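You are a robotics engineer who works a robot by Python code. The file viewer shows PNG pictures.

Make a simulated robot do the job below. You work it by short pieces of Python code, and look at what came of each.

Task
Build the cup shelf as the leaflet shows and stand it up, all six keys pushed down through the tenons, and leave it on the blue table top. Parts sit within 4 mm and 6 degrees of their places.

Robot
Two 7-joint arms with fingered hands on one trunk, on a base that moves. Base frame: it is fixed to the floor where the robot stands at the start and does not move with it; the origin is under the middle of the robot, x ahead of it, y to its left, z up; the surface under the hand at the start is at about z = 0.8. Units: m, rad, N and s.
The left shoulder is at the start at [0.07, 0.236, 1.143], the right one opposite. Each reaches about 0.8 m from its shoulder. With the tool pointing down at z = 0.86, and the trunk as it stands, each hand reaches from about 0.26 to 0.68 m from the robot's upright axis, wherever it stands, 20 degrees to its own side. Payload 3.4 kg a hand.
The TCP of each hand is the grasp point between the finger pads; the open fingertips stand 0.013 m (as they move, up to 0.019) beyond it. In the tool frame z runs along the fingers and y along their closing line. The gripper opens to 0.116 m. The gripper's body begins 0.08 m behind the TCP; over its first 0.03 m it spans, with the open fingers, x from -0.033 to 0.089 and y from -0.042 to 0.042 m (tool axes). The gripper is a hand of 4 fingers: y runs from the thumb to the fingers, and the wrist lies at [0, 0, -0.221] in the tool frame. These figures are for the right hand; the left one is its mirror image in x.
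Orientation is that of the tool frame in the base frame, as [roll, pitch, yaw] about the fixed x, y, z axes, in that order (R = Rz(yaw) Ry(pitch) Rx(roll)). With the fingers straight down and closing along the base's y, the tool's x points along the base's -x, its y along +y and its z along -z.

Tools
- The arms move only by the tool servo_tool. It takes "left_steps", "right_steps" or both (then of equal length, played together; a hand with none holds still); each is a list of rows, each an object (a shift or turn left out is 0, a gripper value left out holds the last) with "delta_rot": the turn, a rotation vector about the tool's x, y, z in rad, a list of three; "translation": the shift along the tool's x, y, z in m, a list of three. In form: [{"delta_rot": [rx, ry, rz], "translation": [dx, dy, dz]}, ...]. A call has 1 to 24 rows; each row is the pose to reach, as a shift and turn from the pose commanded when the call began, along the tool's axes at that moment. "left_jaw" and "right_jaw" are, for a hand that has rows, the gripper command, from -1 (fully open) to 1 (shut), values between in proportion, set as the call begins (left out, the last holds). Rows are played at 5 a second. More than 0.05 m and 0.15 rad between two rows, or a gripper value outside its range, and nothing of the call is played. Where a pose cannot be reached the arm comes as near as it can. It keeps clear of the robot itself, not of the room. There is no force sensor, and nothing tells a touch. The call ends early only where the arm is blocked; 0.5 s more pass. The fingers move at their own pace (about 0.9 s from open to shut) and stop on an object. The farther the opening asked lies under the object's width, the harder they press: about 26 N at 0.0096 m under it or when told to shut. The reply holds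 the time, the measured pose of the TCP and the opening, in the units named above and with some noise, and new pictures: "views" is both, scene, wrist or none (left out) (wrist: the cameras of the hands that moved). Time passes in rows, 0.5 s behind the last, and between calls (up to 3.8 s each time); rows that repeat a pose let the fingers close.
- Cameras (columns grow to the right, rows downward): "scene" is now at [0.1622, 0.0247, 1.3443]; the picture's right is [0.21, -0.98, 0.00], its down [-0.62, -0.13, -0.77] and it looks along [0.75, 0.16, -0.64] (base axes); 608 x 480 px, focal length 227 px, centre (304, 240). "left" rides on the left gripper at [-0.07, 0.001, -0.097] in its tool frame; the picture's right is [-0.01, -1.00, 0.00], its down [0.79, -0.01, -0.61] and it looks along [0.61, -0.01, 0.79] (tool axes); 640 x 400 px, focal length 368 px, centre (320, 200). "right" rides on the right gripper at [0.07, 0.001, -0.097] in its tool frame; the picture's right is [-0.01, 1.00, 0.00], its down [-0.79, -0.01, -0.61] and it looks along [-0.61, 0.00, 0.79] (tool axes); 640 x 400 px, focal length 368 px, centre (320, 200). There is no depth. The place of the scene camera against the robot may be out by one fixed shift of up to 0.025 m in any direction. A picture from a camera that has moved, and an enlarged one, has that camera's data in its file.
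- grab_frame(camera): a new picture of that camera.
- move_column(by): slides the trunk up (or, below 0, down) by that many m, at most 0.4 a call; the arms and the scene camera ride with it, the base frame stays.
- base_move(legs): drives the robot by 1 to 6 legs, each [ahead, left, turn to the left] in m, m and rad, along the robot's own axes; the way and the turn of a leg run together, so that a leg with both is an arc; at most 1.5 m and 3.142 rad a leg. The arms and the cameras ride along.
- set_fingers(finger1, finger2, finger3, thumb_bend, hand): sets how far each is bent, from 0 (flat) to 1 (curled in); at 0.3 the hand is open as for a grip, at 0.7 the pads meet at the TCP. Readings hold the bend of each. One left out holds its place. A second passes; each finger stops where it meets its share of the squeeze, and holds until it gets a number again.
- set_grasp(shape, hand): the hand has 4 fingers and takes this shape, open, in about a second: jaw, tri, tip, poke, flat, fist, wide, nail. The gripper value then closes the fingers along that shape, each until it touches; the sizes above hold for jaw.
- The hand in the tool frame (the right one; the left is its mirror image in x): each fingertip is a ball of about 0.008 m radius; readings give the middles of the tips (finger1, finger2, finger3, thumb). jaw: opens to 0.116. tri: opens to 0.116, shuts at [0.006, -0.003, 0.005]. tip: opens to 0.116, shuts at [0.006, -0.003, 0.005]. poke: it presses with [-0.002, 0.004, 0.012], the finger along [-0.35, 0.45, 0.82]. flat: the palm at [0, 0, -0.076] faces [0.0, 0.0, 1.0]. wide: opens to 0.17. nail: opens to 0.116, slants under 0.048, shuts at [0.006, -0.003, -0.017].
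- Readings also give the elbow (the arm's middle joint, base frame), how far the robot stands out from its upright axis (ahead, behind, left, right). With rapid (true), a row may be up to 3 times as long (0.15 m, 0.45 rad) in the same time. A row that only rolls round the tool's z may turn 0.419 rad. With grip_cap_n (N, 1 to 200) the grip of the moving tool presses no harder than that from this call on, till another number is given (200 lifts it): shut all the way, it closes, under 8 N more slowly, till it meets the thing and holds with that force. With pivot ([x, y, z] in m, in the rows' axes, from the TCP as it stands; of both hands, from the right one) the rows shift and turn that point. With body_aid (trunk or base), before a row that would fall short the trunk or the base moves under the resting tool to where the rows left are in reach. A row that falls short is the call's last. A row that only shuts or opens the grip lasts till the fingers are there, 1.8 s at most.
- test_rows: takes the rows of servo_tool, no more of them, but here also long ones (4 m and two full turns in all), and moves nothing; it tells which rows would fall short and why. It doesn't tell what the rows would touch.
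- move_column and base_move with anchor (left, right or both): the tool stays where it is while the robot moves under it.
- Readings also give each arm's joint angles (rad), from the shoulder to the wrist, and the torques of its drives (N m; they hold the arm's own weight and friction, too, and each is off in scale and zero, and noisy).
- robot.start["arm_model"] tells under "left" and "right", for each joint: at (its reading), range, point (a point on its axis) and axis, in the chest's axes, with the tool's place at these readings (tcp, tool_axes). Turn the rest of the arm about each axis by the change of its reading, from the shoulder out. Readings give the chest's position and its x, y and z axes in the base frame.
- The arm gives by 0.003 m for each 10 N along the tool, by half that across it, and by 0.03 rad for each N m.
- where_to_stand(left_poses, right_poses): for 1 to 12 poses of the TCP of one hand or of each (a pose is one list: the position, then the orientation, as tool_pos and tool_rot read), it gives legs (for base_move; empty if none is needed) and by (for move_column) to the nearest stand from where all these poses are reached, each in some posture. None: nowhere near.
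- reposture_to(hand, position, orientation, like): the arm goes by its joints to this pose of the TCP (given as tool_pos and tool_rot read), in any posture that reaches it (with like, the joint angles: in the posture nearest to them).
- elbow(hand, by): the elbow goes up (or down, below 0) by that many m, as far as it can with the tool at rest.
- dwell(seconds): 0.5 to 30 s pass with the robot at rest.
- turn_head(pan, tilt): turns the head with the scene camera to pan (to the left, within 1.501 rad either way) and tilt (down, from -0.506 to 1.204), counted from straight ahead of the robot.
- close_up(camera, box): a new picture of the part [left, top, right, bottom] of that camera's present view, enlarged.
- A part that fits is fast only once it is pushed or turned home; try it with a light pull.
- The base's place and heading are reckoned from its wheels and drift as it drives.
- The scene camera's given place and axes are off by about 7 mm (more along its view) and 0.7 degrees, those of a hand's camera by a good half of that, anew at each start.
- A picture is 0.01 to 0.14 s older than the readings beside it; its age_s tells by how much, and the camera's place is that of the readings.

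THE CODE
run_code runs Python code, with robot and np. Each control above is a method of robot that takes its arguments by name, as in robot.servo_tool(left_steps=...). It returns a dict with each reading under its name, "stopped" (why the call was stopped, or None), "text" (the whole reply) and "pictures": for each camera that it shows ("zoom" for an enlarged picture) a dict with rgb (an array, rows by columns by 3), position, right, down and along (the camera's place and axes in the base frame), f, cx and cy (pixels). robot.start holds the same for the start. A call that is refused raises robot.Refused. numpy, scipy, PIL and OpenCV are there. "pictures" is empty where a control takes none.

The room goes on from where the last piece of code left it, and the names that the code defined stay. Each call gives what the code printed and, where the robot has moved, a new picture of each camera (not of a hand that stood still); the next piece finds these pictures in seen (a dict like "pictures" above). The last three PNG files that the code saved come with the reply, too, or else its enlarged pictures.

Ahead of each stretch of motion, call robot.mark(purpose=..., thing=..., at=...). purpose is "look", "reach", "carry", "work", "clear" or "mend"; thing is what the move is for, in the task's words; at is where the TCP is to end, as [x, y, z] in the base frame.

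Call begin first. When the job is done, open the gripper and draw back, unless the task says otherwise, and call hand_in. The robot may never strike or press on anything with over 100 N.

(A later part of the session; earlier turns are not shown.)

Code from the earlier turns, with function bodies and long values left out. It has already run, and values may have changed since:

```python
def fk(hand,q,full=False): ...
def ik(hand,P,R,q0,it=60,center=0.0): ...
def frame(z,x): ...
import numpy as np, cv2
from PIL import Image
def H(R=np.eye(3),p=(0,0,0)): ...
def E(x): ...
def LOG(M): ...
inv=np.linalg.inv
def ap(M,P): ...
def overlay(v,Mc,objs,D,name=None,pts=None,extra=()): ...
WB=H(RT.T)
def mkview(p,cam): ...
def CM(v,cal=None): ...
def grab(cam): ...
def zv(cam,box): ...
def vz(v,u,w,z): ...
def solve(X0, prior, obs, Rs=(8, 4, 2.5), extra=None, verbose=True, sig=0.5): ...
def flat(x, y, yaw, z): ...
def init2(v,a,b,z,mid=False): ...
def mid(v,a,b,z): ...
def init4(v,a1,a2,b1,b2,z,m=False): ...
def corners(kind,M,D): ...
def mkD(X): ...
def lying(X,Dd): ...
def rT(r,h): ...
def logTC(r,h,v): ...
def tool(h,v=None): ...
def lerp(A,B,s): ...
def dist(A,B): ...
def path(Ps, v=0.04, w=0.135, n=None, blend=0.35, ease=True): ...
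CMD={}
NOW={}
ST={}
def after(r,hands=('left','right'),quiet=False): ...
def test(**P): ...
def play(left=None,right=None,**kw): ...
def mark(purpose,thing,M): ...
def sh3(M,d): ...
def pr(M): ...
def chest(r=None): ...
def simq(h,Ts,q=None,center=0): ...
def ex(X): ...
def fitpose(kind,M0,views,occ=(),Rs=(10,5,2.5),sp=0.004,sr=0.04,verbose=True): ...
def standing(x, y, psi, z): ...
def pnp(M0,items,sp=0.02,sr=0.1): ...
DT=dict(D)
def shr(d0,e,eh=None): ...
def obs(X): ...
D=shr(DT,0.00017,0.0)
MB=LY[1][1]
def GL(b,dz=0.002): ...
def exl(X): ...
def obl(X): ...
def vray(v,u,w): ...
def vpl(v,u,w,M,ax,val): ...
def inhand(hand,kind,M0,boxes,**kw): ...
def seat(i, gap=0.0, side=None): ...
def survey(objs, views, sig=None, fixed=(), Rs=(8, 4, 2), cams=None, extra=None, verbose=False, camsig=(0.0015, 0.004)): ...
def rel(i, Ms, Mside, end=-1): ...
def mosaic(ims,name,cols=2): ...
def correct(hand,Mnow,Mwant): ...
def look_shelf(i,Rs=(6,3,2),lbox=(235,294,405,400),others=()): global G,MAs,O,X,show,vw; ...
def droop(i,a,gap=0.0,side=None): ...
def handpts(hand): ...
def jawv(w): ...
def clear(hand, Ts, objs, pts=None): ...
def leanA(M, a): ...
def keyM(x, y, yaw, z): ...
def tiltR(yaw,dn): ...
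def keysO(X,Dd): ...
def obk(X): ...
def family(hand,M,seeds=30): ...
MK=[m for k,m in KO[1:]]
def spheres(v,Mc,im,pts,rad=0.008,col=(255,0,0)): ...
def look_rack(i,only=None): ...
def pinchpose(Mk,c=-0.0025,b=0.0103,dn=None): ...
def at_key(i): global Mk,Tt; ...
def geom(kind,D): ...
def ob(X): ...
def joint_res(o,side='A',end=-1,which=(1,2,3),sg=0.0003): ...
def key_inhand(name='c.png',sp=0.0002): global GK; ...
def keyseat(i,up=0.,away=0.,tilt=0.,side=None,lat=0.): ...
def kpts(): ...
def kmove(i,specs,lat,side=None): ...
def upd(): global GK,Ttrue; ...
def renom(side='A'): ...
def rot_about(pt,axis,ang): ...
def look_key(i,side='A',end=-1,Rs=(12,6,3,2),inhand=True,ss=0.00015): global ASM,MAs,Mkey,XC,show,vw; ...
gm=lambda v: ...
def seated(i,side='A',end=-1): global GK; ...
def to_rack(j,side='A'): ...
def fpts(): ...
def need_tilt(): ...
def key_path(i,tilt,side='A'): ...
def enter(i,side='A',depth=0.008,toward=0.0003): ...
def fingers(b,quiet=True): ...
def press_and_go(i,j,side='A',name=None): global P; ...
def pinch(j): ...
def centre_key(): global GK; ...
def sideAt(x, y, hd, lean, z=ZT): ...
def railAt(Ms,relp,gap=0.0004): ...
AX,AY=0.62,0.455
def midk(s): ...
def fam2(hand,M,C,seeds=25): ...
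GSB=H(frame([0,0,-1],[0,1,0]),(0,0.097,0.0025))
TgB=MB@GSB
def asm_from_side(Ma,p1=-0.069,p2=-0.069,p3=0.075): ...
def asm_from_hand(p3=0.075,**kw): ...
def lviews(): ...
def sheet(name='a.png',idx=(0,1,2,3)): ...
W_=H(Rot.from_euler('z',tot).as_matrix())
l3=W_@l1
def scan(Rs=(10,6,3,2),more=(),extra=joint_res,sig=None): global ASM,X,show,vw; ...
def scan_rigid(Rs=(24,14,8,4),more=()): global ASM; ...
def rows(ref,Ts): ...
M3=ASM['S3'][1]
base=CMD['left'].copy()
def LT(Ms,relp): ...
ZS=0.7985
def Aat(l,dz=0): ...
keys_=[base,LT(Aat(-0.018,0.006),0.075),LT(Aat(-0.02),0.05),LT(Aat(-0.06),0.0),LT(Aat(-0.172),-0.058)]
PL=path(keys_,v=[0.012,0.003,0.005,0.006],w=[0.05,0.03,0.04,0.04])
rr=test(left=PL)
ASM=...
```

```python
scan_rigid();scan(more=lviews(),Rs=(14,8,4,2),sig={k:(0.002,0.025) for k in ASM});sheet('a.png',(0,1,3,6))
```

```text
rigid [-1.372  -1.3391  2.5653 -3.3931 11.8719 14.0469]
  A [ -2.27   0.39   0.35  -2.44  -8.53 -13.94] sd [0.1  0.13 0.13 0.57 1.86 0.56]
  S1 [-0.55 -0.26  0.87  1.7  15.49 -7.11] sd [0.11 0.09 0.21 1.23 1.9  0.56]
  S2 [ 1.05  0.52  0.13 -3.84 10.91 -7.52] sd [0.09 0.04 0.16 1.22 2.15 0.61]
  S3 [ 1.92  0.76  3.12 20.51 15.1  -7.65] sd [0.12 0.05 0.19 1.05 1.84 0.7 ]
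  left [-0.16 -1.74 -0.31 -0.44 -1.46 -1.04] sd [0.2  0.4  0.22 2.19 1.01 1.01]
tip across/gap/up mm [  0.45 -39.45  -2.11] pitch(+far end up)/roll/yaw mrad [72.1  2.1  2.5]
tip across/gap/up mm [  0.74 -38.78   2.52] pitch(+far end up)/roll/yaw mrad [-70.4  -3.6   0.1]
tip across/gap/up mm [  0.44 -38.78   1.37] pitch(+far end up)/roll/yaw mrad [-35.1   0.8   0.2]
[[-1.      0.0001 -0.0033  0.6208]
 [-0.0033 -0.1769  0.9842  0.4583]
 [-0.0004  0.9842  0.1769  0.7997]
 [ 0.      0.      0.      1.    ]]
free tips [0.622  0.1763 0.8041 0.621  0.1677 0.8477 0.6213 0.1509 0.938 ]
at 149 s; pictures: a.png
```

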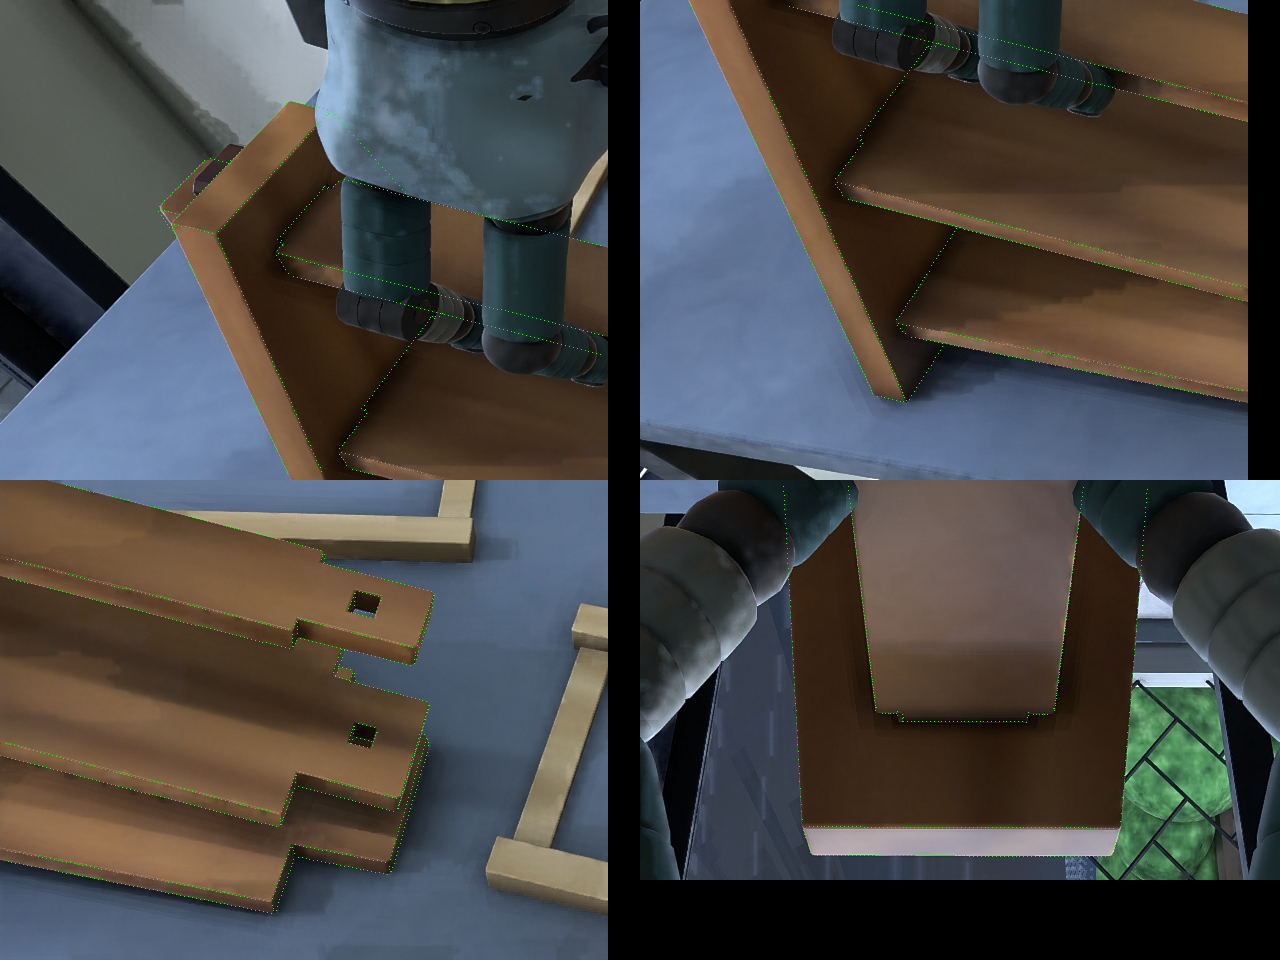

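```python
Ma=ASM['A'][1];M3=ASM['S3'][1];base=CMD['left'].copy()
Tl=railAt(Ma,-0.064,0.0008)@inv(M3)@base
r=play(left=[lerp(base,Tl,0.6),Tl])
mark('clear','top shelf',sh3(Tl,(0,0,0.09)))
r=play(left=[Tl],left_jaw=jawv(0.06))
up1=Tl@H(p=(0,0,-0.03));up2=sh3(Tl,(0,0.01,0.095))
r=play(left=path([Tl,up1,up2],v=[0.016,0.03]))
mark('reach','second side',TgB)
r=robot.set_grasp(shape='wide',hand='right'); after(r,('right',)); print(r['right_fingertips'])
```

```text
left pos [0.6184 0.3348 0.9791] err mm [-1.64 -0.33  2.4 ] mrad [-2.4  1.7  3.6] open 0.0289 q [1.672, 1.148, -1.531, 2.082, -1.667, 1.913, -2.257]
t 150.3 chest [0.2035, 0.0766, 1.1451]
left pos [0.6193 0.3342 0.9791] err mm [-0.71 -0.96  2.47] mrad [2.5 3.6 0.4] open 0.0602 q [1.67, 1.148, -1.532, 2.082, -1.672, 1.915, -2.26]
t 152.1 chest [0.203, 0.0764, 1.1462]
left pos [0.6185 0.3451 1.0736] err mm [-1.51 -0.05  1.97] mrad [0.4 4.3 0. ] open 0.0602 q [2.114, 1.105, -1.737, 1.97, -1.447, 2.007, -2.347]
t 153.7 chest [0.2023, 0.0755, 1.143]
right pos [ 0.6205 -0.1382  0.9008] err mm [ 1.28 -0.99  0.85] mrad [-1.6 -6.2  7.5] open 0.1694 q [1.044, 0.799, -1.066, 2.089, -1.848, 1.833, -0.318]
t 154.6 chest [0.2023, 0.0755, 1.143]
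[[0.019, 0.0943, -0.0131], [-0.0182, 0.0871, -0.0081], [-0.0191, -0.087, -0.0065], [0.0189, -0.0944, -0.0138]]
at 155 s; pictures: scene, right, left
```

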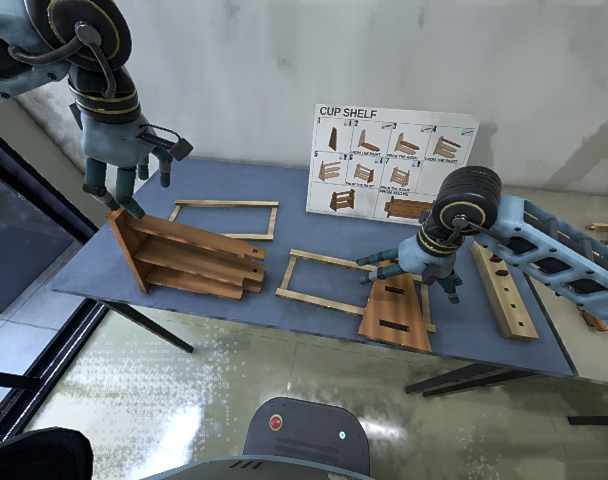

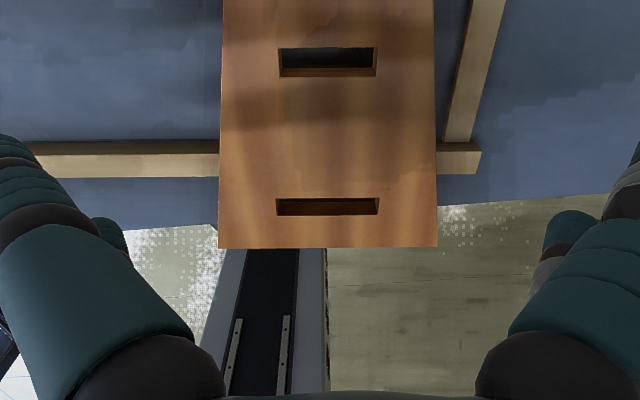

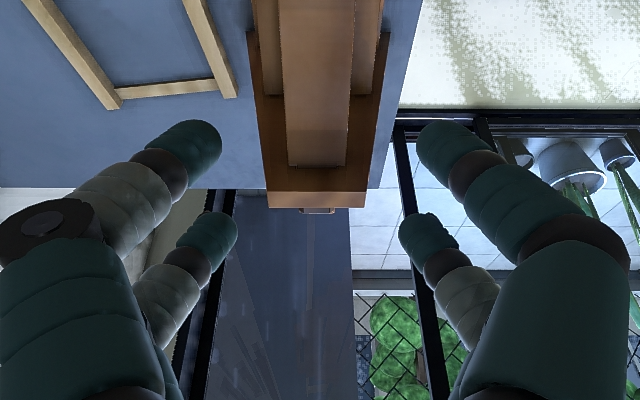

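```python
ASM['S3']=asm_from_side(ASM['A'][1],p3=-0.069)['S3']
scan(Rs=(14,8,4,2),sig={k:(0.002,0.02) for k in ASM});sheet('a.png',(0,1,3,4))
NOW['right']=tool('right');v=grab('right');Mb=fitpose('side',MB,[v,zv('right',[180,30,480,260])],Rs=(10,6,3,2),sp=0.002,sr=0.005)
overlay(v,CM(v),[('side',Mb)],D,'b.png');print(ap(inv(Mb)@NOW['right'],ST['r']['right_fingertips']))
```

```text
A [-0.16  0.1  -0.97  3.19 -0.49  1.27] sd [0.1  0.18 0.13 0.57 1.71 0.57]
  S1 [-0.32  0.61 -0.41 -2.73  2.69  0.79] sd [0.11 0.1  0.22 1.3  2.01 0.59]
  S2 [-0.11  0.61  0.72  3.54  1.47 -0.17] sd [0.08 0.04 0.16 1.18 2.04 0.59]
  S3 [-0.21  0.81 -0.34  0.91  7.65  0.54] sd [0.12 0.04 0.2  1.1  2.35 0.72]
tip across/gap/up mm [  0.46 -39.72  -2.04] pitch(+far end up)/roll/yaw mrad [66.2  6.   3.8]
tip across/gap/up mm [  0.93 -38.75   2.65] pitch(+far end up)/roll/yaw mrad [-70.   -0.9   0.5]
tip across/gap/up mm [  0.31 -38.98   1.75] pitch(+far end up)/roll/yaw mrad [-71.3   8.9   0.8]
[[-1.      0.0014 -0.0028  0.6209]
 [-0.003  -0.1738  0.9848  0.4573]
 [ 0.0009  0.9848  0.1738  0.7996]
 [ 0.      0.      0.      1.    ]]
free tips [0.6224 0.1758 0.8032 0.621  0.1668 0.8488 0.622  0.1531 0.9283]
fit [(0, 'side', 229, 0.2), (1, 'side', 400, 0.19)]
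 d [-0.3  -0.84  1.84  0.23  0.86 -0.81] sd [0.05 0.05 0.08 1.2  1.77 0.53]
[[ 0.0952  0.1189  0.0899]
 [ 0.0883  0.0817  0.0846]
 [-0.0858  0.0794  0.0827]
 [-0.0935  0.1172  0.0902]]
at 155 s; pictures: a.png, b.png
```

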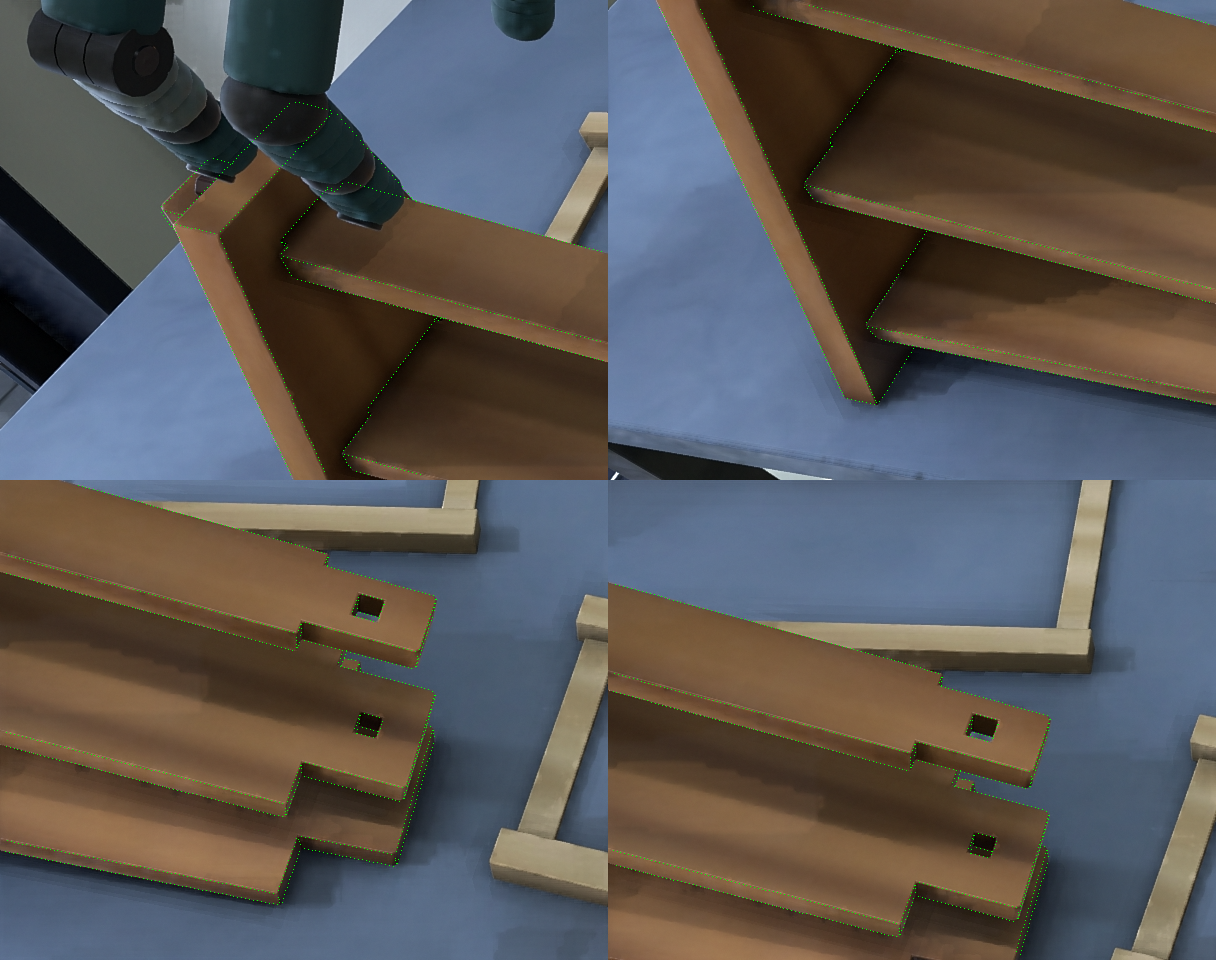

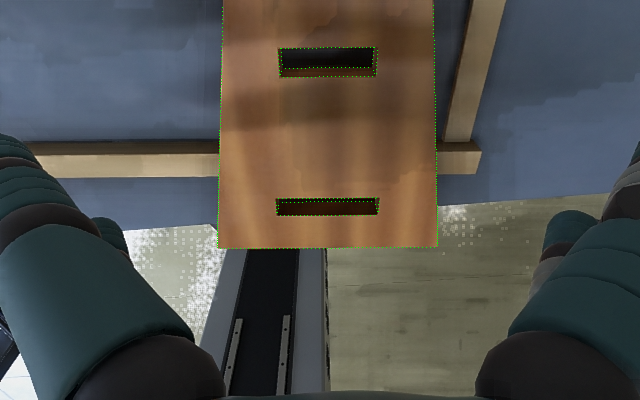

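```python
Tb=correct('right',NOW['right'],Mb@GSB)
r=play(right=path([CMD['right'],sh3(Tb,(0,0,0.03)),Tb],v=[0.025,0.014]),right_jaw=1-2*0.13/0.17);print(r['right_fingertips'])
r=play(right=[Tb],right_jaw=1); print(r['right_fingertips'])
GB=inhand('right','side',NOW['right']@inv(GSB),[[170,100,500,306],[170,194,500,400]],Rs=(10,6,3,2),sp=0.002,sr=0.02);print(GB)
print(ap(inv(GB),r['right_fingertips']))
C=chest();qr=np.array(r['right_joint angles'])
lift=sh3(Tb,(0,0,0.07));L=inv(C)@lift;q0,_,_=ik('right',L[:3,3],L[:3,:3],qr)
Bup=sideAt(AX,-0.085,-np.pi/2,0,0.865)@inv(GB);L=inv(C)@Bup
for seed in ([1.43,0.89,-2.21,1.74,-2.62,-0.88,-1.01],[1.7,0.9,-2.3,1.9,-2.3,-0.88,-1.01],[1.9,0.8,-2.4,1.9,-2.1,-0.88,-1.01]):
    q1,e,m=ik('right',L[:3,3],L[:3,:3],seed);print(np.round(q0,2),np.round(q1,2),e,ap(C,fk('right',q1,True)[2][3]))
    out=[]
    for s in np.linspace(0,1,9):
        p_,R_=fk('right',q0+(q1-q0)*s);c=corners('side',C@H(R_,p_)@GB,DT);out.append(np.r_[ap(C,p_),c[:,2].min(),c[:,1].max(),c[:,0].max()])
    print(np.round(out,3).T)
```

```text
right pos [ 0.617  -0.1382  0.825 ] err mm [-0.09 -2.29 -0.99] mrad [ 0.6 -8.7  6.6] open 0.1285 q [0.955, 0.819, -1.206, 2.039, -1.984, 1.653, -0.342]
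t 156.3 chest [0.2023, 0.0765, 1.1449]
[[0.0195, 0.0728, 0.0006], [-0.0196, 0.0729, 0.0007], [-0.0188, -0.0723, 0.0011], [0.0188, -0.073, 0.0006]]
right pos [ 0.6181 -0.1367  0.8254] err mm [ 1.02 -0.81 -0.51] mrad [ 1.9 -5.3  7.9] open 0.1008 q [0.956, 0.817, -1.204, 2.037, -1.979, 1.655, -0.342]
t 158.2 chest [0.2024, 0.0768, 1.1449]
[[0.0189, 0.0564, 0.0055], [-0.0189, 0.0651, 0.0048], [-0.0193, -0.0622, 0.006], [0.0194, -0.0535, 0.0055]]
fit [(0, 'side', 267, 0.21), (1, 'side', 264, 0.3), (2, 'side', 252, 0.17)]
 d [ 0.86 -0.03 -0.85  1.89 -3.01  1.87] sd [0.03 0.03 0.04 0.55 0.9  0.31]
[[ 0.0019  1.     -0.0019 -0.097 ]
 [ 1.     -0.0019 -0.003   0.0009]
 [-0.003  -0.0019 -1.      0.0034]
 [ 0.      0.      0.      1.    ]]
[[ 0.0557  0.1158 -0.0025]
 [ 0.0644  0.078  -0.0018]
 [-0.0629  0.0778 -0.0026]
 [-0.0542  0.1165 -0.0022]]
[ 1.07  0.8  -1.11  2.07 -1.83  1.8  -0.3 ] [ 1.7   1.13 -2.33  1.87 -2.77 -0.96 -0.79] 3.1418442158024524e-08 [ 0.4263 -0.4607  1.1429]
[[ 0.617  0.668  0.713  0.747  0.761  0.754  0.726  0.679  0.619]
 [-0.136 -0.107 -0.084 -0.068 -0.056 -0.049 -0.05  -0.062 -0.088]
 [ 0.896  0.881  0.881  0.891  0.908  0.926  0.942  0.953  0.962]
 [ 0.885  0.841  0.812  0.801  0.804  0.817  0.833  0.85   0.865]
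 [-0.056 -0.029 -0.012 -0.003 -0.002 -0.007 -0.012 -0.035 -0.078]
 [ 0.748  0.797  0.838  0.864  0.864  0.839  0.79   0.741  0.692]]
[ 1.07  0.8  -1.11  2.07 -1.83  1.8  -0.3 ] [ 1.85  1.06 -2.53  1.87 -2.64 -1.   -0.89] 9.08409604448537e-09 [ 0.4399 -0.4514  1.1635]
[[ 0.617  0.663  0.704  0.733  0.746  0.74   0.714  0.673  0.619]
 [-0.136 -0.101 -0.074 -0.054 -0.041 -0.036 -0.041 -0.057 -0.088]
 [ 0.896  0.88   0.876  0.883  0.897  0.913  0.93   0.946  0.962]
 [ 0.885  0.841  0.81   0.796  0.795  0.806  0.822  0.842  0.865]
 [-0.056 -0.026 -0.007  0.003  0.006  0.012  0.002 -0.027 -0.078]
 [ 0.748  0.791  0.831  0.852  0.851  0.826  0.779  0.734  0.692]]
[ 1.07  0.8  -1.11  2.07 -1.83  1.8  -0.3 ] [ 1.87  1.04 -2.56  1.87 -2.62 -1.01 -0.91] 0.00011953402379559455 [ 0.4424 -0.4494  1.167 ]
[[ 0.617  0.662  0.702  0.731  0.743  0.737  0.712  0.671  0.619]
 [-0.136 -0.1   -0.072 -0.052 -0.038 -0.033 -0.039 -0.056 -0.088]
 [ 0.896  0.88   0.876  0.882  0.895  0.911  0.928  0.945  0.962]
 [ 0.885  0.841  0.81   0.795  0.794  0.804  0.82   0.841  0.865]
 [-0.056 -0.025 -0.006  0.005  0.011  0.016  0.005 -0.026 -0.078]
 [ 0.748  0.791  0.829  0.85   0.849  0.824  0.777  0.733  0.692]]
at 158 s; pictures: scene, right, a.png
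```

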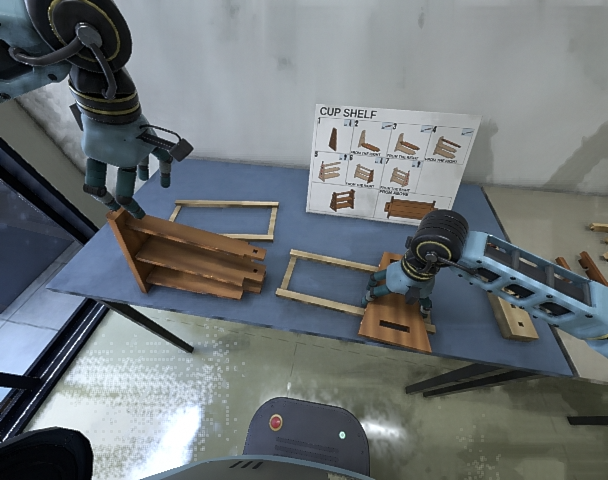

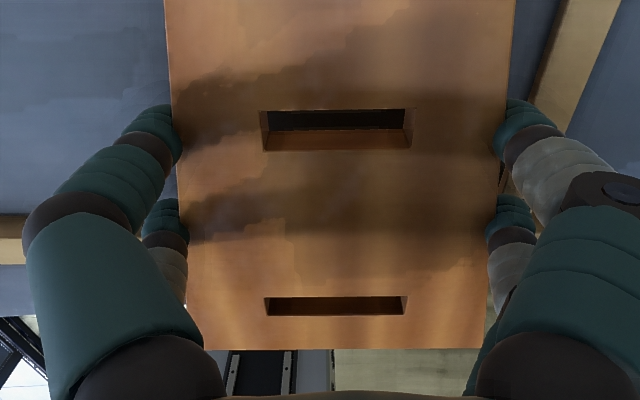

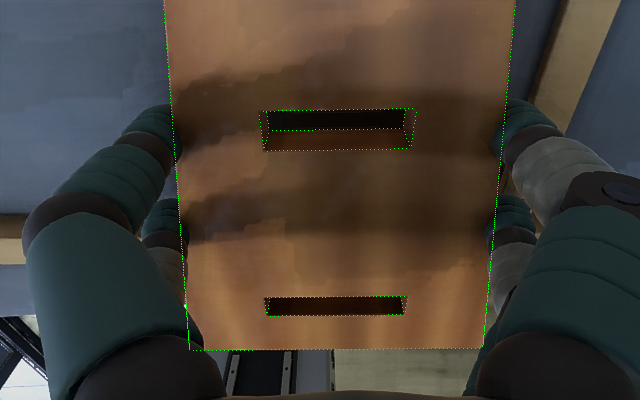

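```python
lift=sh3(Tb,(-0.03,0,0.12));L=inv(C)@lift;q0,e,_=ik('right',L[:3,3],L[:3,:3],qr);print(q0,e)
Bup=sideAt(AX-0.01,-0.10,-np.pi/2,0,0.89)@inv(GB);L=inv(C)@Bup
Cn=sh3(C,(0,0.19,0))
later=[sideAt(AX,0.165,-np.pi/2,0,0.803)@inv(GB),sideAt(AX,0.212,-np.pi/2,0,0.8)@inv(GB)]
def simC(h_,Ts,q,Cc):
    out=[]
    for M_ in Ts:
        L_=inv(Cc)@M_;q,e,m=ik(h_,L_[:3,3],L_[:3,:3],q,30);out.append(np.r_[q,e,m])
    return np.array(out)
for seed in ([0.0,0.4,-0.2,1.8,1.76,-1.44,0.16],[0.3,0.8,-0.7,1.8,2.3,-1.1,0.0],[1.28,0.94,-2.01,1.74,0.36,0.83,2.25],[1.7,1.1,-2.3,1.87,-2.7,-0.96,-0.8],[0.0,0.21,-0.08,1.74,-1.38,1.44,-2.9]):
    q1,e,m=ik('right',L[:3,3],L[:3,:3],seed);print(np.round(q1,2),round(e,4),ap(C,fk('right',q1,True)[2][3]))
    out=[]
    for s in np.linspace(0,1,11):
        p_,R_=fk('right',q0+(q1-q0)*s);c=corners('side',C@H(R_,p_)@GB,DT);out.append(np.r_[ap(C,p_),c[:,2].min(),c[:,1].max(),c[:,0].max()])
    print(np.round(out,2).T)
    Q=simC('right',path([sh3(Bup,(0,0.19,0))]+later),q1,Cn);print('  hold',np.round(Q[-1],2))
    Pk=path([later[1],later[1]@H(p=(0,0,-0.06)),H(tiltR(np.pi/4,0.2),(0.7,-0.15,0.94)),pinchpose(MK[3])]);Q=simC('right',Pk,Q[-1,:7],Cn);print('  key',np.round(Q[-1],2),Q[:,-1].min().round(2))
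    Pi=path([pinchpose(MK[3]),H(tiltR(np.pi/4,0.2),(0.7,-0.15,0.94)),H(tiltR(np.pi/2,0.25),(0.62,0.195,0.89))]);Q=simC('right',Pi,Q[-1,:7],Cn);print('  ins',np.round(Q[-1],2),Q[:,-1].min().round(2))
```

```text
[ 1.1272  0.8219 -1.0294  2.1959 -1.6939  1.9069 -0.1871] 9.037406660513403e-09
[ 0.01  0.47  0.07  1.94  2.03 -1.45  0.37] 0.0 [ 0.3183 -0.3483  0.9018]
[[ 0.59  0.53  0.5   0.53  0.61  0.71  0.79  0.82  0.78  0.7   0.61]
 [-0.14 -0.04  0.03  0.04  0.   -0.05 -0.1  -0.12 -0.11 -0.09 -0.1 ]
 [ 0.95  0.98  1.07  1.18  1.26  1.26  1.19  1.1   1.01  0.98  0.99]
 [ 0.94  0.91  0.97  1.06  1.15  1.17  1.14  1.    0.89  0.86  0.89]
 [-0.06  0.03  0.07  0.1   0.09  0.05  0.02 -0.   -0.02 -0.04 -0.09]
 [ 0.72  0.66  0.62  0.61  0.68  0.81  0.88  0.89  0.87  0.79  0.68]]
  hold [ 0.04  0.24 -0.24  1.74  1.77 -1.29  0.16  0.    0.64]
  key [-0.2   0.68  0.62  1.42  1.52 -0.72  0.63  0.    0.95] 0.63
  ins [ 0.11  0.42 -0.32  1.87  1.64 -1.23  0.37  0.    0.64] 0.55
[ 0.13  1.06 -0.39  1.94  2.59 -1.05 -0.01] 0.0 [ 0.3356 -0.4562  1.0062]
[[ 0.59  0.52  0.49  0.52  0.6   0.7   0.77  0.79  0.75  0.68  0.61]
 [-0.14 -0.06 -0.01  0.01 -0.01 -0.05 -0.09 -0.11 -0.11 -0.1  -0.1 ]
 [ 0.95  0.97  1.04  1.14  1.2   1.2   1.13  1.04  0.97  0.95  0.99]
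 [ 0.94  0.9   0.93  1.01  1.08  1.1   1.07  0.95  0.85  0.83  0.89]
 [-0.06  0.01  0.04  0.06  0.06  0.04  0.01 -0.01 -0.02 -0.04 -0.09]
 [ 0.72  0.64  0.59  0.58  0.67  0.8   0.87  0.87  0.85  0.78  0.68]]
  hold [ 0.29  0.67 -0.72  1.74  2.3  -0.89 -0.06  0.    0.56]
  key [-0.67  1.21  0.35  1.42  2.83 -0.25 -0.03  0.    0.03] 0.03
  ins [ 0.48  0.85 -0.9   1.87  2.16 -0.77  0.18  0.    0.64] 0.01
[ 1.59  1.29 -2.11  1.94  0.18  0.95  2.54] 0.0 [ 0.3902 -0.4783  1.1322]
[[ 0.59  0.55  0.52  0.5   0.48  0.47  0.48  0.5   0.53  0.57  0.61]
 [-0.14 -0.13 -0.12 -0.11 -0.1  -0.09 -0.08 -0.07 -0.07 -0.08 -0.1 ]
 [ 0.95  0.93  0.93  0.93  0.94  0.95  0.97  0.98  0.99  0.99  0.99]
 [ 0.94  0.9   0.87  0.85  0.86  0.89  0.9   0.88  0.87  0.87  0.89]
 [-0.06 -0.03 -0.01  0.01  0.01 -0.    0.02  0.01 -0.01 -0.05 -0.09]
 [ 0.72  0.68  0.63  0.57  0.54  0.56  0.57  0.59  0.64  0.67  0.68]]
  hold [ 1.27  0.84 -2.    1.74  0.43  0.75  2.2   0.    0.56]
  key [ 1.7   1.65 -2.36  1.42  0.93  0.35  2.19  0.    0.2 ] 0.2
  ins [ 1.44  0.91 -2.07  1.87  0.17  0.54  2.49  0.    0.5 ] 0.24
[ 1.82  1.23 -2.38  1.94 -2.84 -0.97 -0.7 ] 0.0 [ 0.4012 -0.4738  1.152 ]
[[ 0.59  0.63  0.67  0.71  0.74  0.75  0.75  0.74  0.71  0.66  0.61]
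 [-0.14 -0.11 -0.09 -0.07 -0.06 -0.06 -0.06 -0.06 -0.07 -0.08 -0.1 ]
 [ 0.95  0.93  0.93  0.93  0.94  0.95  0.97  0.98  0.99  0.99  0.99]
 [ 0.94  0.9   0.87  0.85  0.84  0.85  0.86  0.87  0.88  0.89  0.89]
 [-0.06 -0.03 -0.01  0.    0.01  0.   -0.   -0.02 -0.03 -0.06 -0.09]
 [ 0.72  0.76  0.8   0.83  0.85  0.86  0.84  0.81  0.76  0.73  0.68]]
  hold [ 1.41  0.79 -2.18  1.74 -2.53 -0.8  -1.07  0.    0.33]
  key [ 1.56  1.64 -2.24  1.42 -2.17 -0.36 -0.98  0.    0.33] 0.01
  ins [ 1.59  0.85 -2.25  1.87 -2.73 -0.57 -0.83  0.    0.13] 0.01
[ 0.02  0.35  0.13  1.94 -1.2   1.55 -2.73] 0.0 [ 0.3211 -0.3214  0.8901]
[[ 0.59  0.58  0.57  0.57  0.56  0.57  0.57  0.58  0.59  0.6   0.61]
 [-0.14 -0.11 -0.08 -0.07 -0.05 -0.04 -0.04 -0.04 -0.06 -0.08 -0.1 ]
 [ 0.95  0.95  0.95  0.96  0.97  0.98  0.99  0.99  1.    0.99  0.99]
 [ 0.94  0.93  0.92  0.91  0.9   0.88  0.88  0.88  0.88  0.89  0.89]
 [-0.06 -0.05 -0.01  0.03  0.05  0.06  0.05  0.03 -0.   -0.05 -0.09]
 [ 0.72  0.71  0.7   0.69  0.68  0.67  0.66  0.65  0.65  0.66  0.68]]
  hold [ 0.02  0.14 -0.16  1.74 -1.46  1.38 -2.97  0.    0.04]
  key [-0.1   0.57  0.7   1.42 -1.76  0.83 -2.53  0.    0.47] 0.02
  ins [ 0.07  0.3  -0.23  1.87 -1.59  1.34 -2.77  0.    0.23] 0.23
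at 158 s; pictures: none, as the robot has not moved
```

```python
import types
import dis
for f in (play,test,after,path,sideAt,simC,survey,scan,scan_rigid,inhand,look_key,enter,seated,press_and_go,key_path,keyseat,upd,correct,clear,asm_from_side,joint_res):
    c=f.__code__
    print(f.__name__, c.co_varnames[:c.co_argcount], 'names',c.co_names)
vs_=grab('scene'); vr_=grab('right'); vl_=grab('left')
print(type(vs_), vs_.keys() if isinstance(vs_,dict) else '')
print(ST['r']['text'])
for k,v in ASM.items(): print(k, type(v), (v[0],) if isinstance(v,tuple) else '')
```

```text
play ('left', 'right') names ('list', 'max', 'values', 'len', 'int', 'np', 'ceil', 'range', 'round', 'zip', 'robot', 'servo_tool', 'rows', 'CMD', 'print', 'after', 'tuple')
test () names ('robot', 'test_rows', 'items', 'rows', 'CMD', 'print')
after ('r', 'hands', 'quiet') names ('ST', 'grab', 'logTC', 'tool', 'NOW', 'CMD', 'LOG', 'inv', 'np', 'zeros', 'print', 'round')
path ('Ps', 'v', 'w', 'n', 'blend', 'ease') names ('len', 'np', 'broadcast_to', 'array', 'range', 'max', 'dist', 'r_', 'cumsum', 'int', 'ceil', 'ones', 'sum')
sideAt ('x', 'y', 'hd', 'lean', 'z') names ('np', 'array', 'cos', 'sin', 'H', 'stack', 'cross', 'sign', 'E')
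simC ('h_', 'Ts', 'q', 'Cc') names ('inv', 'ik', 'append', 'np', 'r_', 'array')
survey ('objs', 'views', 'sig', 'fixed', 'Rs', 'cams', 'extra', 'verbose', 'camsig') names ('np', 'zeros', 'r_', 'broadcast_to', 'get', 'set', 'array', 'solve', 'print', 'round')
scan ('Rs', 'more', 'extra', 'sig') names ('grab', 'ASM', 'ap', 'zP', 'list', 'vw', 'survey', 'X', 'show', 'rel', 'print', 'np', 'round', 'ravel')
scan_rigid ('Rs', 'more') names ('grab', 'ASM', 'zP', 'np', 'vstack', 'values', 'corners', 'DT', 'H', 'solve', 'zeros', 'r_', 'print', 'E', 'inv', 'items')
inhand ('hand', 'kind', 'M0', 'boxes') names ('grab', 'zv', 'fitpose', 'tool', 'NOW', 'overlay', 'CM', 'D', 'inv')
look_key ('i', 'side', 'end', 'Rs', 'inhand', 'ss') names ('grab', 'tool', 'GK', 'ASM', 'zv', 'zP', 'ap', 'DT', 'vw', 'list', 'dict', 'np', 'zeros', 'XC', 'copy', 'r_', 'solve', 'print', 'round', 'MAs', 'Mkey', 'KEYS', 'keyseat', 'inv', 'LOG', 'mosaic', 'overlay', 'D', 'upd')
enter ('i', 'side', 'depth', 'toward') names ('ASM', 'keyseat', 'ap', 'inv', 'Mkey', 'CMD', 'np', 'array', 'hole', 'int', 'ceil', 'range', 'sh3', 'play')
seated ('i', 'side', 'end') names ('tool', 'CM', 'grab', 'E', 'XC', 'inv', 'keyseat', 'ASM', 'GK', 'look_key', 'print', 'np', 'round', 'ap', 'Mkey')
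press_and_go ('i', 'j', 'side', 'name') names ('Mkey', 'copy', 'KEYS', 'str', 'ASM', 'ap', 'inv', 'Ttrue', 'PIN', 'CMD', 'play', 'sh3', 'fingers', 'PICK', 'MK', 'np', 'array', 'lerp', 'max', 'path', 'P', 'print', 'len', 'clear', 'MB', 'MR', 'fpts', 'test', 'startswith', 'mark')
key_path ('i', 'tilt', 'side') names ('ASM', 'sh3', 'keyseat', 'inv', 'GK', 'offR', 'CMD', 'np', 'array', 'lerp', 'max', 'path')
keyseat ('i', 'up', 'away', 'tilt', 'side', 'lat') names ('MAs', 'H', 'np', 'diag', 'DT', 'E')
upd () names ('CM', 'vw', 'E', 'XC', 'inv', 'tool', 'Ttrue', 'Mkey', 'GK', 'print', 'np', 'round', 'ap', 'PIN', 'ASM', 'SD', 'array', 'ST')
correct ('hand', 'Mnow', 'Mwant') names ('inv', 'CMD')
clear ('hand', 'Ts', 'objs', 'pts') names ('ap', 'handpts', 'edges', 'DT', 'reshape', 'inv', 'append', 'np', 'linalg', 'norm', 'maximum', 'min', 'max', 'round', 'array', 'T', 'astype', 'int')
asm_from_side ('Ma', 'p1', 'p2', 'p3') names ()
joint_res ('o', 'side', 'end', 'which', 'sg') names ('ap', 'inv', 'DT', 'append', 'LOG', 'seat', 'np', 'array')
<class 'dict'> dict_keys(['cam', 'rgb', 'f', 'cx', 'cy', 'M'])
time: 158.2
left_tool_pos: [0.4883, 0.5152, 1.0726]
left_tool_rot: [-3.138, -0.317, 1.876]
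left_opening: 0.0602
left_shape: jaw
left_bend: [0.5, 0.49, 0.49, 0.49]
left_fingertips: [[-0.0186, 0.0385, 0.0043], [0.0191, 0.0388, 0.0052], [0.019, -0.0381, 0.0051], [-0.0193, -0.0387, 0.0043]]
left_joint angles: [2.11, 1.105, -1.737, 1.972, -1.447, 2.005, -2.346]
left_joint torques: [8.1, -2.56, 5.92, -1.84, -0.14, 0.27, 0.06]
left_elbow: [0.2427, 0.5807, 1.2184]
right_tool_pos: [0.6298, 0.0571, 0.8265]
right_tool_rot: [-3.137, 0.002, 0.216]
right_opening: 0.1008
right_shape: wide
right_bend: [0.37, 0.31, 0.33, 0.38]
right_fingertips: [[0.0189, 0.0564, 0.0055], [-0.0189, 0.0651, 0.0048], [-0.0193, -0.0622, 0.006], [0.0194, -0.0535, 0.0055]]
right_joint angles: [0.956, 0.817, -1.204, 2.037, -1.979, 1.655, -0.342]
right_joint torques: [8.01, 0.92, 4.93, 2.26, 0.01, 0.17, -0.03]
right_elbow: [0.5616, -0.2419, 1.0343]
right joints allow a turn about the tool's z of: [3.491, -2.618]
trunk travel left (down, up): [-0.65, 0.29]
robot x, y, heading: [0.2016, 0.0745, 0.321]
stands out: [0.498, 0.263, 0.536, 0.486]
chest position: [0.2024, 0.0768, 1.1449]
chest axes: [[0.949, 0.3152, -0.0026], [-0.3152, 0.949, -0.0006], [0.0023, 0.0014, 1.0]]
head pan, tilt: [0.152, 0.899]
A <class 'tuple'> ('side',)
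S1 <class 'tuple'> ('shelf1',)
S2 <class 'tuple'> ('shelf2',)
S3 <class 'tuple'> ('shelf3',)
at 158 s; pictures: none, as the robot has not moved
```

```python
Image.fromarray(vs_['rgb']).resize((1216,960),Image.BICUBIC).save('a.png')
Image.fromarray(vr_['rgb']).save('b.png')
Image.fromarray(vl_['rgb']).save('c.png')
print(D); print(DT)
print(WB)
for k,v in ASM.items(): print(k,v[0]); pr(v[1])
pr(MB); pr(Tb); print(GB)
```

```text
{'b': 0.14365999999999998, 't': 0.05566, 'H': 0.22583, 'T': 0.01366, 'z1': 0.034, 'z2': 0.118, 'z3': 0.2, 'sw1': 0.061, 'sw2': 0.045, 'sw3': 0.025, 'sh': 0.013, 'w1': 0.10966000000000001, 'w2': 0.07966000000000001, 'w3': 0.03366, 'tw1': 0.05966, 'tw2': 0.04366, 'tw3': 0.02366, 'L': 0.22966, 'tl': 0.04, 'hc': 0.01917, 'hw': 0.009, 'hl': 0.009, 'S': 0.01166, 'kw': 0.0219, 'ks': 0.0078, 'kh': 0.0153, 'kl': 0.0238, 'kc': 0.0026, 'kc2': 0.003, 'kt': 0.0077, 'rw': 0.05, 'rl': 0.25, 'rh': 0.0297, 'kp': 0.0012, 'kpl': 0.0045}
{'b': 0.144, 't': 0.056, 'H': 0.226, 'T': 0.014, 'z1': 0.034, 'z2': 0.118, 'z3': 0.2, 'sw1': 0.061, 'sw2': 0.045, 'sw3': 0.025, 'sh': 0.013, 'w1': 0.11, 'w2': 0.08, 'w3': 0.034, 'tw1': 0.06, 'tw2': 0.044, 'tw3': 0.024, 'L': 0.23, 'tl': 0.04, 'hc': 0.019, 'hw': 0.009, 'hl': 0.009, 'S': 0.012, 'kw': 0.022, 'ks': 0.008, 'kh': 0.016, 'kl': 0.024, 'kc': 0.0025, 'kc2': 0.0025, 'kt': 0.008, 'rw': 0.05, 'rl': 0.25, 'rh': 0.03, 'kp': 0.0012, 'kpl': 0.0045}
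[[ 0.9537  0.3007  0.      0.    ]
 [-0.3007  0.9537  0.      0.    ]
 [ 0.      0.      1.      0.    ]
 [ 0.      0.      0.      1.    ]]
A side
S1 shelf1
S2 shelf2
S3 shelf3
[[ 0.0019  1.     -0.0019 -0.097 ]
 [ 1.     -0.0019 -0.003   0.0009]
 [-0.003  -0.0019 -1.      0.0034]
 [ 0.      0.      0.      1.    ]]
at 158 s; pictures: a.png, b.png, c.png
```

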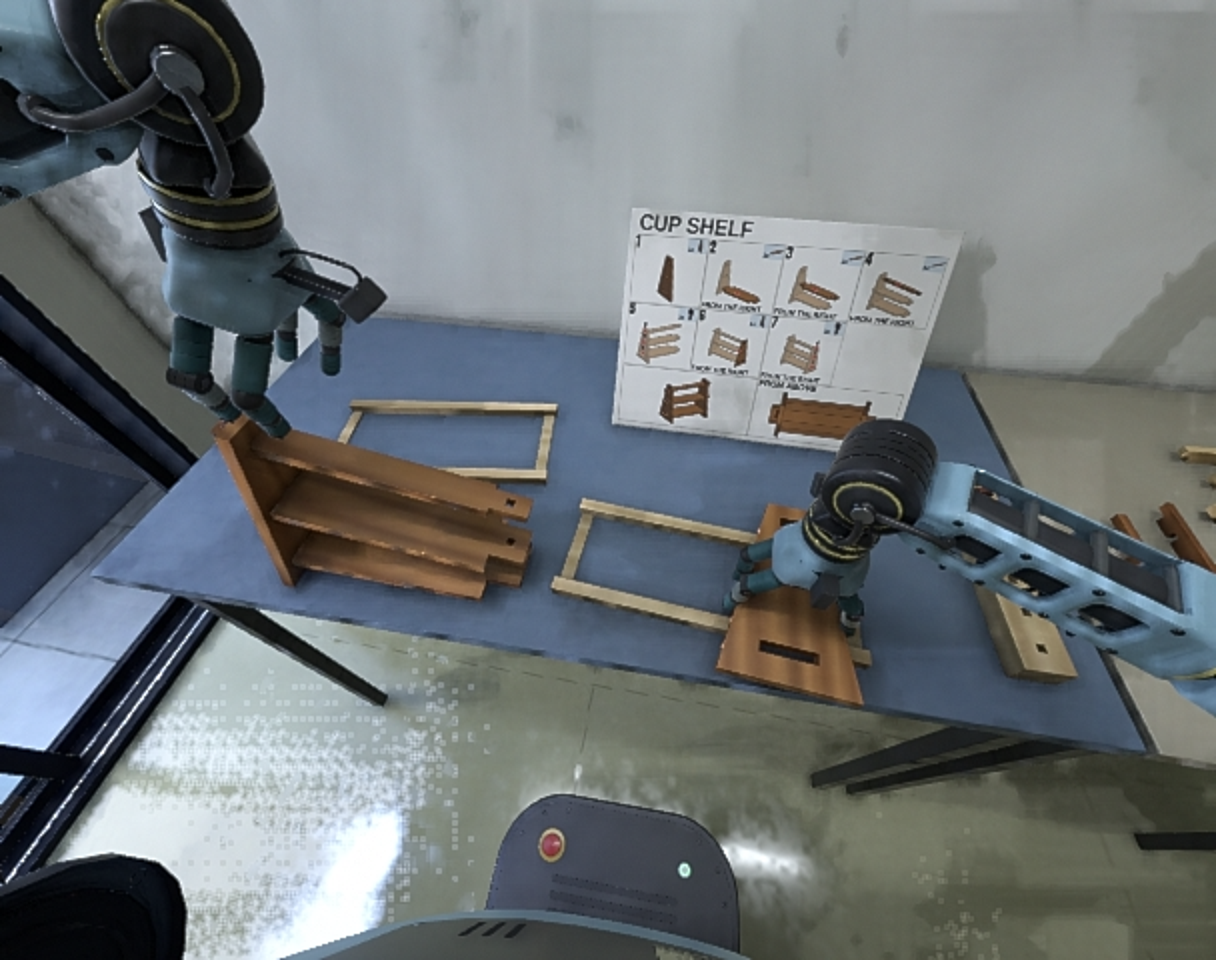

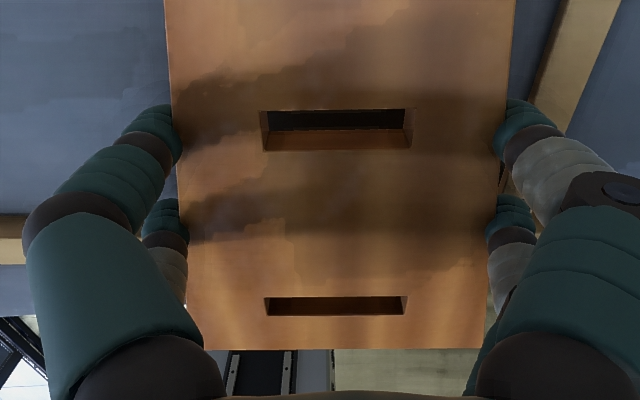

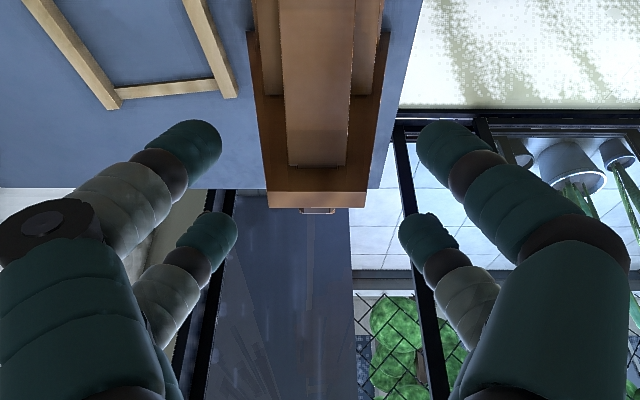

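```python
print([ (j['range']) for j in robot.start['arm_model']['right']['joints']] if 'joints' in robot.start['arm_model']['right'] else robot.start['arm_model']['right'])
lift=sh3(Tb,(-0.03,0,0.12))
Bup=sideAt(0.61,-0.10,-np.pi/2,0,0.89)@inv(GB)
print(pr(Bup))
Bin=sideAt(0.62,-0.03,-np.pi/2,0,0.802)@inv(GB)
Bho=sideAt(0.62,0.025,-np.pi/2,0,0.802)@inv(GB)
seq=[lift,Bup,Bin,Bin@E([0,0,0,0,0,0.05]),Bin@E([0,0,0,0,0,-0.05]),Bin@E([0,0,0,0.05,0,0]),Bin@E([0,0,0,0,0.05,0]),Bho]
print(test(right=seq))
P=path([Tb,lift,Bup,Bin,Bho])
print(len(P))
print(np.round(simq('right',P),2)[::2])
```

```text
{'at': [1.68407, 0.11676, -1.28753, 0.91979, -1.66312, 1.87309, 2.37661], 'range': [[-1.15192, 2.96706], [-0.40143, 2.56563], [-2.56563, 2.56563], [0.03491, 2.51327], [-2.86234, 2.86234], [-2.00713, 2.00713], [-3.00197, 3.00197]], 'point': [[0.0668, -0.1705, 0.0001], [0.0668, -0.2374, 0.0], [0.1477, -0.2469, 0.0094], [0.3388, -0.2419, 0.0398], [0.4241, -0.1944, 0.0666], [0.5604, -0.0524, 0.1289], [0.5607, -0.0524, 0.0739]], 'axis': [[0.0, -1.0, -0.0011], [0.1158, 0.0011, -0.9933], [0.9865, -0.1166, 0.1148], [-0.1435, -0.2787, 0.9496], [0.6604, 0.6877, 0.3016], [-0.7207, 0.6932, -0.0025], [0.0046, 0.0012, -1.0]], 'slides': [False, False, False, False, False, False, False], 'tcp': [0.5614, -0.0522, -0.0925], 'tool_axes': [[-1.0, 0.001, -0.0046], [0.001, 1.0, 0.0012], [0.0046, 0.0012, -1.0]]}
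([0.612150024869729, 0.0848331392844664, 0.987034056140254], [-2.360403079669602, -1.5681320483380352, 1.0980446207234213])
every row is in reach
right fingertips at the last pose, as now bent (base frame): [[0.636, 0.229, 0.918], [0.644, 0.231, 0.88], [0.523, 0.193, 0.88], [0.532, 0.195, 0.918]]
{'stopped': None, 'text': 'every row is in reach\nright fingertips at the last pose, as now bent (base frame): [[0.636, 0.229, 0.918], [0.644, 0.231, 0.88], [0.523, 0.193, 0.88], [0.532, 0.195, 0.918]]', 'every row is in reach': '', 'right fingertips at the last pose, as now bent (base frame)': [[0.636, 0.229, 0.918], [0.644, 0.231, 0.88], [0.523, 0.193, 0.88], [0.532, 0.195, 0.918]], 'pictures': {}}
25
[[ 0.98  0.82 -1.18  2.06 -1.94  1.7  -0.32  0.    0.31]
 [ 1.09  0.83 -1.07  2.18 -1.77  1.85 -0.23  0.    0.16]
 [ 1.09  0.92 -0.98  2.3  -1.73  1.77 -0.31  0.    0.22]
 [ 0.98  1.09 -0.9   2.42 -1.76  1.52 -0.52  0.    0.1 ]
 [ 0.85  1.3  -0.82  2.49 -1.74  1.19 -0.76  0.    0.02]
 [ 0.73  1.49 -0.81  2.5  -1.63  0.81 -1.09  0.    0.01]
 [ 0.65  1.6  -0.86  2.46 -1.3   0.52 -1.64  0.    0.06]
 [ 0.63  1.6  -0.95  2.36 -0.71  0.45 -2.45  0.    0.16]
 [ 0.54  1.51 -0.92  2.21 -0.33  0.6  -2.99  0.01  0.01]
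 [ 0.01  1.1  -0.27  2.04 -0.63  0.94 -2.99  0.    0.01]
 [ 0.04  0.74 -0.23  1.9  -0.89  1.18 -2.99  0.    0.01]
 [ 0.03  0.4  -0.2   1.76 -1.21  1.3  -2.99  0.01  0.01]
 [ 0.06  0.3  -0.3   1.75 -1.31  1.22 -2.99  0.    0.01]]
at 158 s; pictures: scene
```

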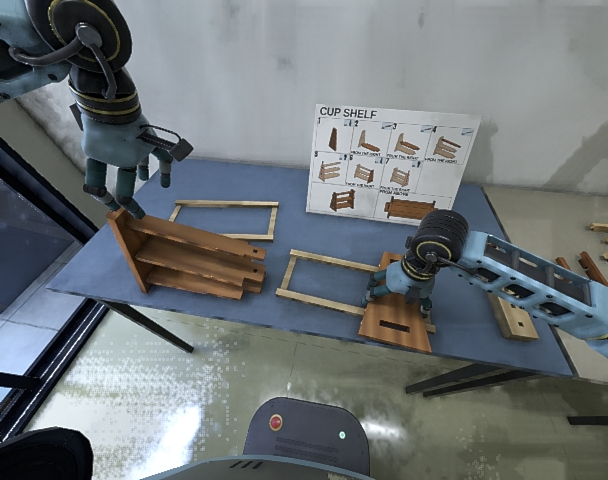

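```python
v=grab('scene')
for nm,(u,w,z) in {'leg foot':(192,351,0),'leg top':(100,300,0.74),'window floor a':(108,310,0),'window floor b':(45,400,0),'window floor c':(10,450,0),'table FL':(47,289,0.8),'table BL':(165,158,0.8),'table FR':(573,376,0.8),'base front':(280,398,0.3),'base left':(243,450,0.3),'base right':(369,460,0.3)}.items():
    print(nm,np.round(vz(v,u,w,z),3))
print(np.round(CM(v),3))
```

```text
leg foot [0.561 0.672 0.   ]
leg top [0.532 0.614 0.74 ]
window floor a [0.69  1.274 0.   ]
window floor b [0.245 1.264 0.   ]
window floor c [0.068 1.261 0.   ]
table FL [0.52  0.705 0.8  ]
table BL [1.11  0.731 0.8  ]
table FR [ 0.525 -0.479  0.8  ]
base front [0.421 0.13  0.3  ]
base left [0.264 0.219 0.3  ]
base right [ 0.308 -0.191  0.3  ]
[[ 0.164 -0.772  0.614  0.371]
 [-0.987 -0.125  0.105  0.028]
 [-0.004 -0.623 -0.782  1.316]
 [ 0.     0.     0.     1.   ]]
at 158 s; pictures: none, as the robot has not moved
```

```python
C0=chest(); print(np.round(C0,3))
hdW=0.321-np.radians(17.5)
dmove=0.19*np.array([-np.sin(hdW),np.cos(hdW),0])
C1=sh3(C0,dmove)
Ma=ASM['A'][1]; print(np.round(Ma,3))
ql=np.array([2.11,1.105,-1.737,1.972,-1.447,2.005,-2.346])
print(np.round(CMD['left'],3))
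print(robot.start['arm_model']['left']['range'])
L0=sh3(CMD['left'],dmove)
for nm,xx in (('above',[0,-1,0]),('below',[0,1,0])):
    G=H(frame(np.array([0,0,-1.]),np.array(xx,float)),(0,0.13,0.004))
    Tg=Ma@G
    pre=Tg@E([0,0,-0.07,0,0,0])
    Aout=sideAt(0.621,0.457,np.pi/2,0.085,0.7985)
    print(nm,np.round(Aout[:3,:],3))
    P=path([L0,sh3(lerp(L0,pre,0.6),(0,0.03,0.04)),pre,Tg,Aout@G])
    print(len(P)); print(np.round(simC('left',P,ql,C1),2)[::2])
```

```text
[[ 1.    -0.015  0.003  0.216]
 [ 0.015  1.     0.001  0.012]
 [-0.003 -0.001  1.     1.145]
 [ 0.     0.     0.     1.   ]]
[[-1.     0.001 -0.003  0.621]
 [-0.003 -0.174  0.985  0.457]
 [ 0.001  0.985  0.174  0.8  ]
 [ 0.     0.     0.     1.   ]]
[[ 0.     1.    -0.     0.62 ]
 [ 0.951 -0.     0.31   0.345]
 [ 0.31  -0.    -0.951  1.072]
 [ 0.     0.     0.     1.   ]]
[[-1.15192, 2.96706], [-0.40143, 2.56563], [-2.56563, 2.56563], [0.03491, 2.51327], [-2.86234, 2.86234], [-2.00713, 2.00713], [-3.00197, 3.00197]]
above [[-1.     0.     0.     0.621]
 [ 0.     0.085  0.996  0.457]
 [ 0.     0.996 -0.085  0.799]]
18
[[ 2.09  1.15 -1.73  1.96 -1.43  1.96 -2.38  0.    0.05]
 [ 2.06  1.28 -1.7   1.91 -1.31  1.83 -2.5   0.    0.17]
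 [ 2.01  1.39 -1.69  1.83 -1.16  1.72 -2.64  0.    0.29]
 [ 1.94  1.47 -1.71  1.74 -0.98  1.63 -2.81  0.    0.2 ]
 [ 1.84  1.52 -1.77  1.66 -0.76  1.53 -2.99  0.    0.01]
 [ 1.46  1.51 -1.61  1.58 -0.51  1.45 -2.99  0.07  0.01]
 [ 0.13  1.04 -0.05  1.45 -0.78  1.66 -2.99  0.04  0.01]
 [ 0.1   0.66  0.16  1.55 -1.08  1.75 -2.98  0.    0.02]
 [ 0.16  0.46  0.3   1.39 -1.1   1.92 -2.99  0.    0.01]]
below [[-1.     0.     0.     0.621]
 [ 0.     0.085  0.996  0.457]
 [ 0.     0.996 -0.085  0.799]]
29
[[ 2.11  1.14 -1.74  2.02 -1.49  1.96 -2.4   0.    0.04]
 [ 2.12  1.29 -1.72  2.19 -1.61  1.84 -2.58  0.    0.16]
 [ 2.12  1.47 -1.71  2.35 -1.71  1.69 -2.79  0.    0.17]
 [ 2.09  1.67 -1.7   2.46 -1.79  1.49 -2.99  0.02  0.01]
 [ 1.59  1.9  -1.29  2.5  -1.74  1.11 -2.99  0.11  0.01]
 [ 1.35  2.09 -1.23  2.5  -1.56  0.71 -2.99  0.24  0.01]
 [ 2.27  2.21 -2.01  2.42 -1.52  0.98 -2.99  0.39  0.01]
 [ 2.86  2.56 -2.31  2.29 -1.56  1.41 -2.99  0.51  0.01]
 [ 2.93  2.56 -2.33  2.22 -1.5   1.45 -2.99  0.58  0.01]
 [ 2.96  2.56 -2.34  2.14 -1.43  1.48 -2.99  0.65  0.01]
 [ 2.96  2.56 -2.35  2.05 -1.38  1.52 -2.99  0.73  0.01]
 [ 2.96  2.56 -2.33  1.94 -1.32  1.59 -2.99  0.82  0.01]
 [ 2.96  2.56 -2.36  1.88 -1.28  1.64 -2.99  0.88  0.01]
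 [ 2.96  2.56 -2.48  2.   -1.28  1.46 -2.99  0.85  0.01]
 [ 2.92  2.56 -2.48  2.04 -1.25  1.33 -2.99  0.83  0.01]]
at 158 s; pictures: none, as the robot has not moved
```

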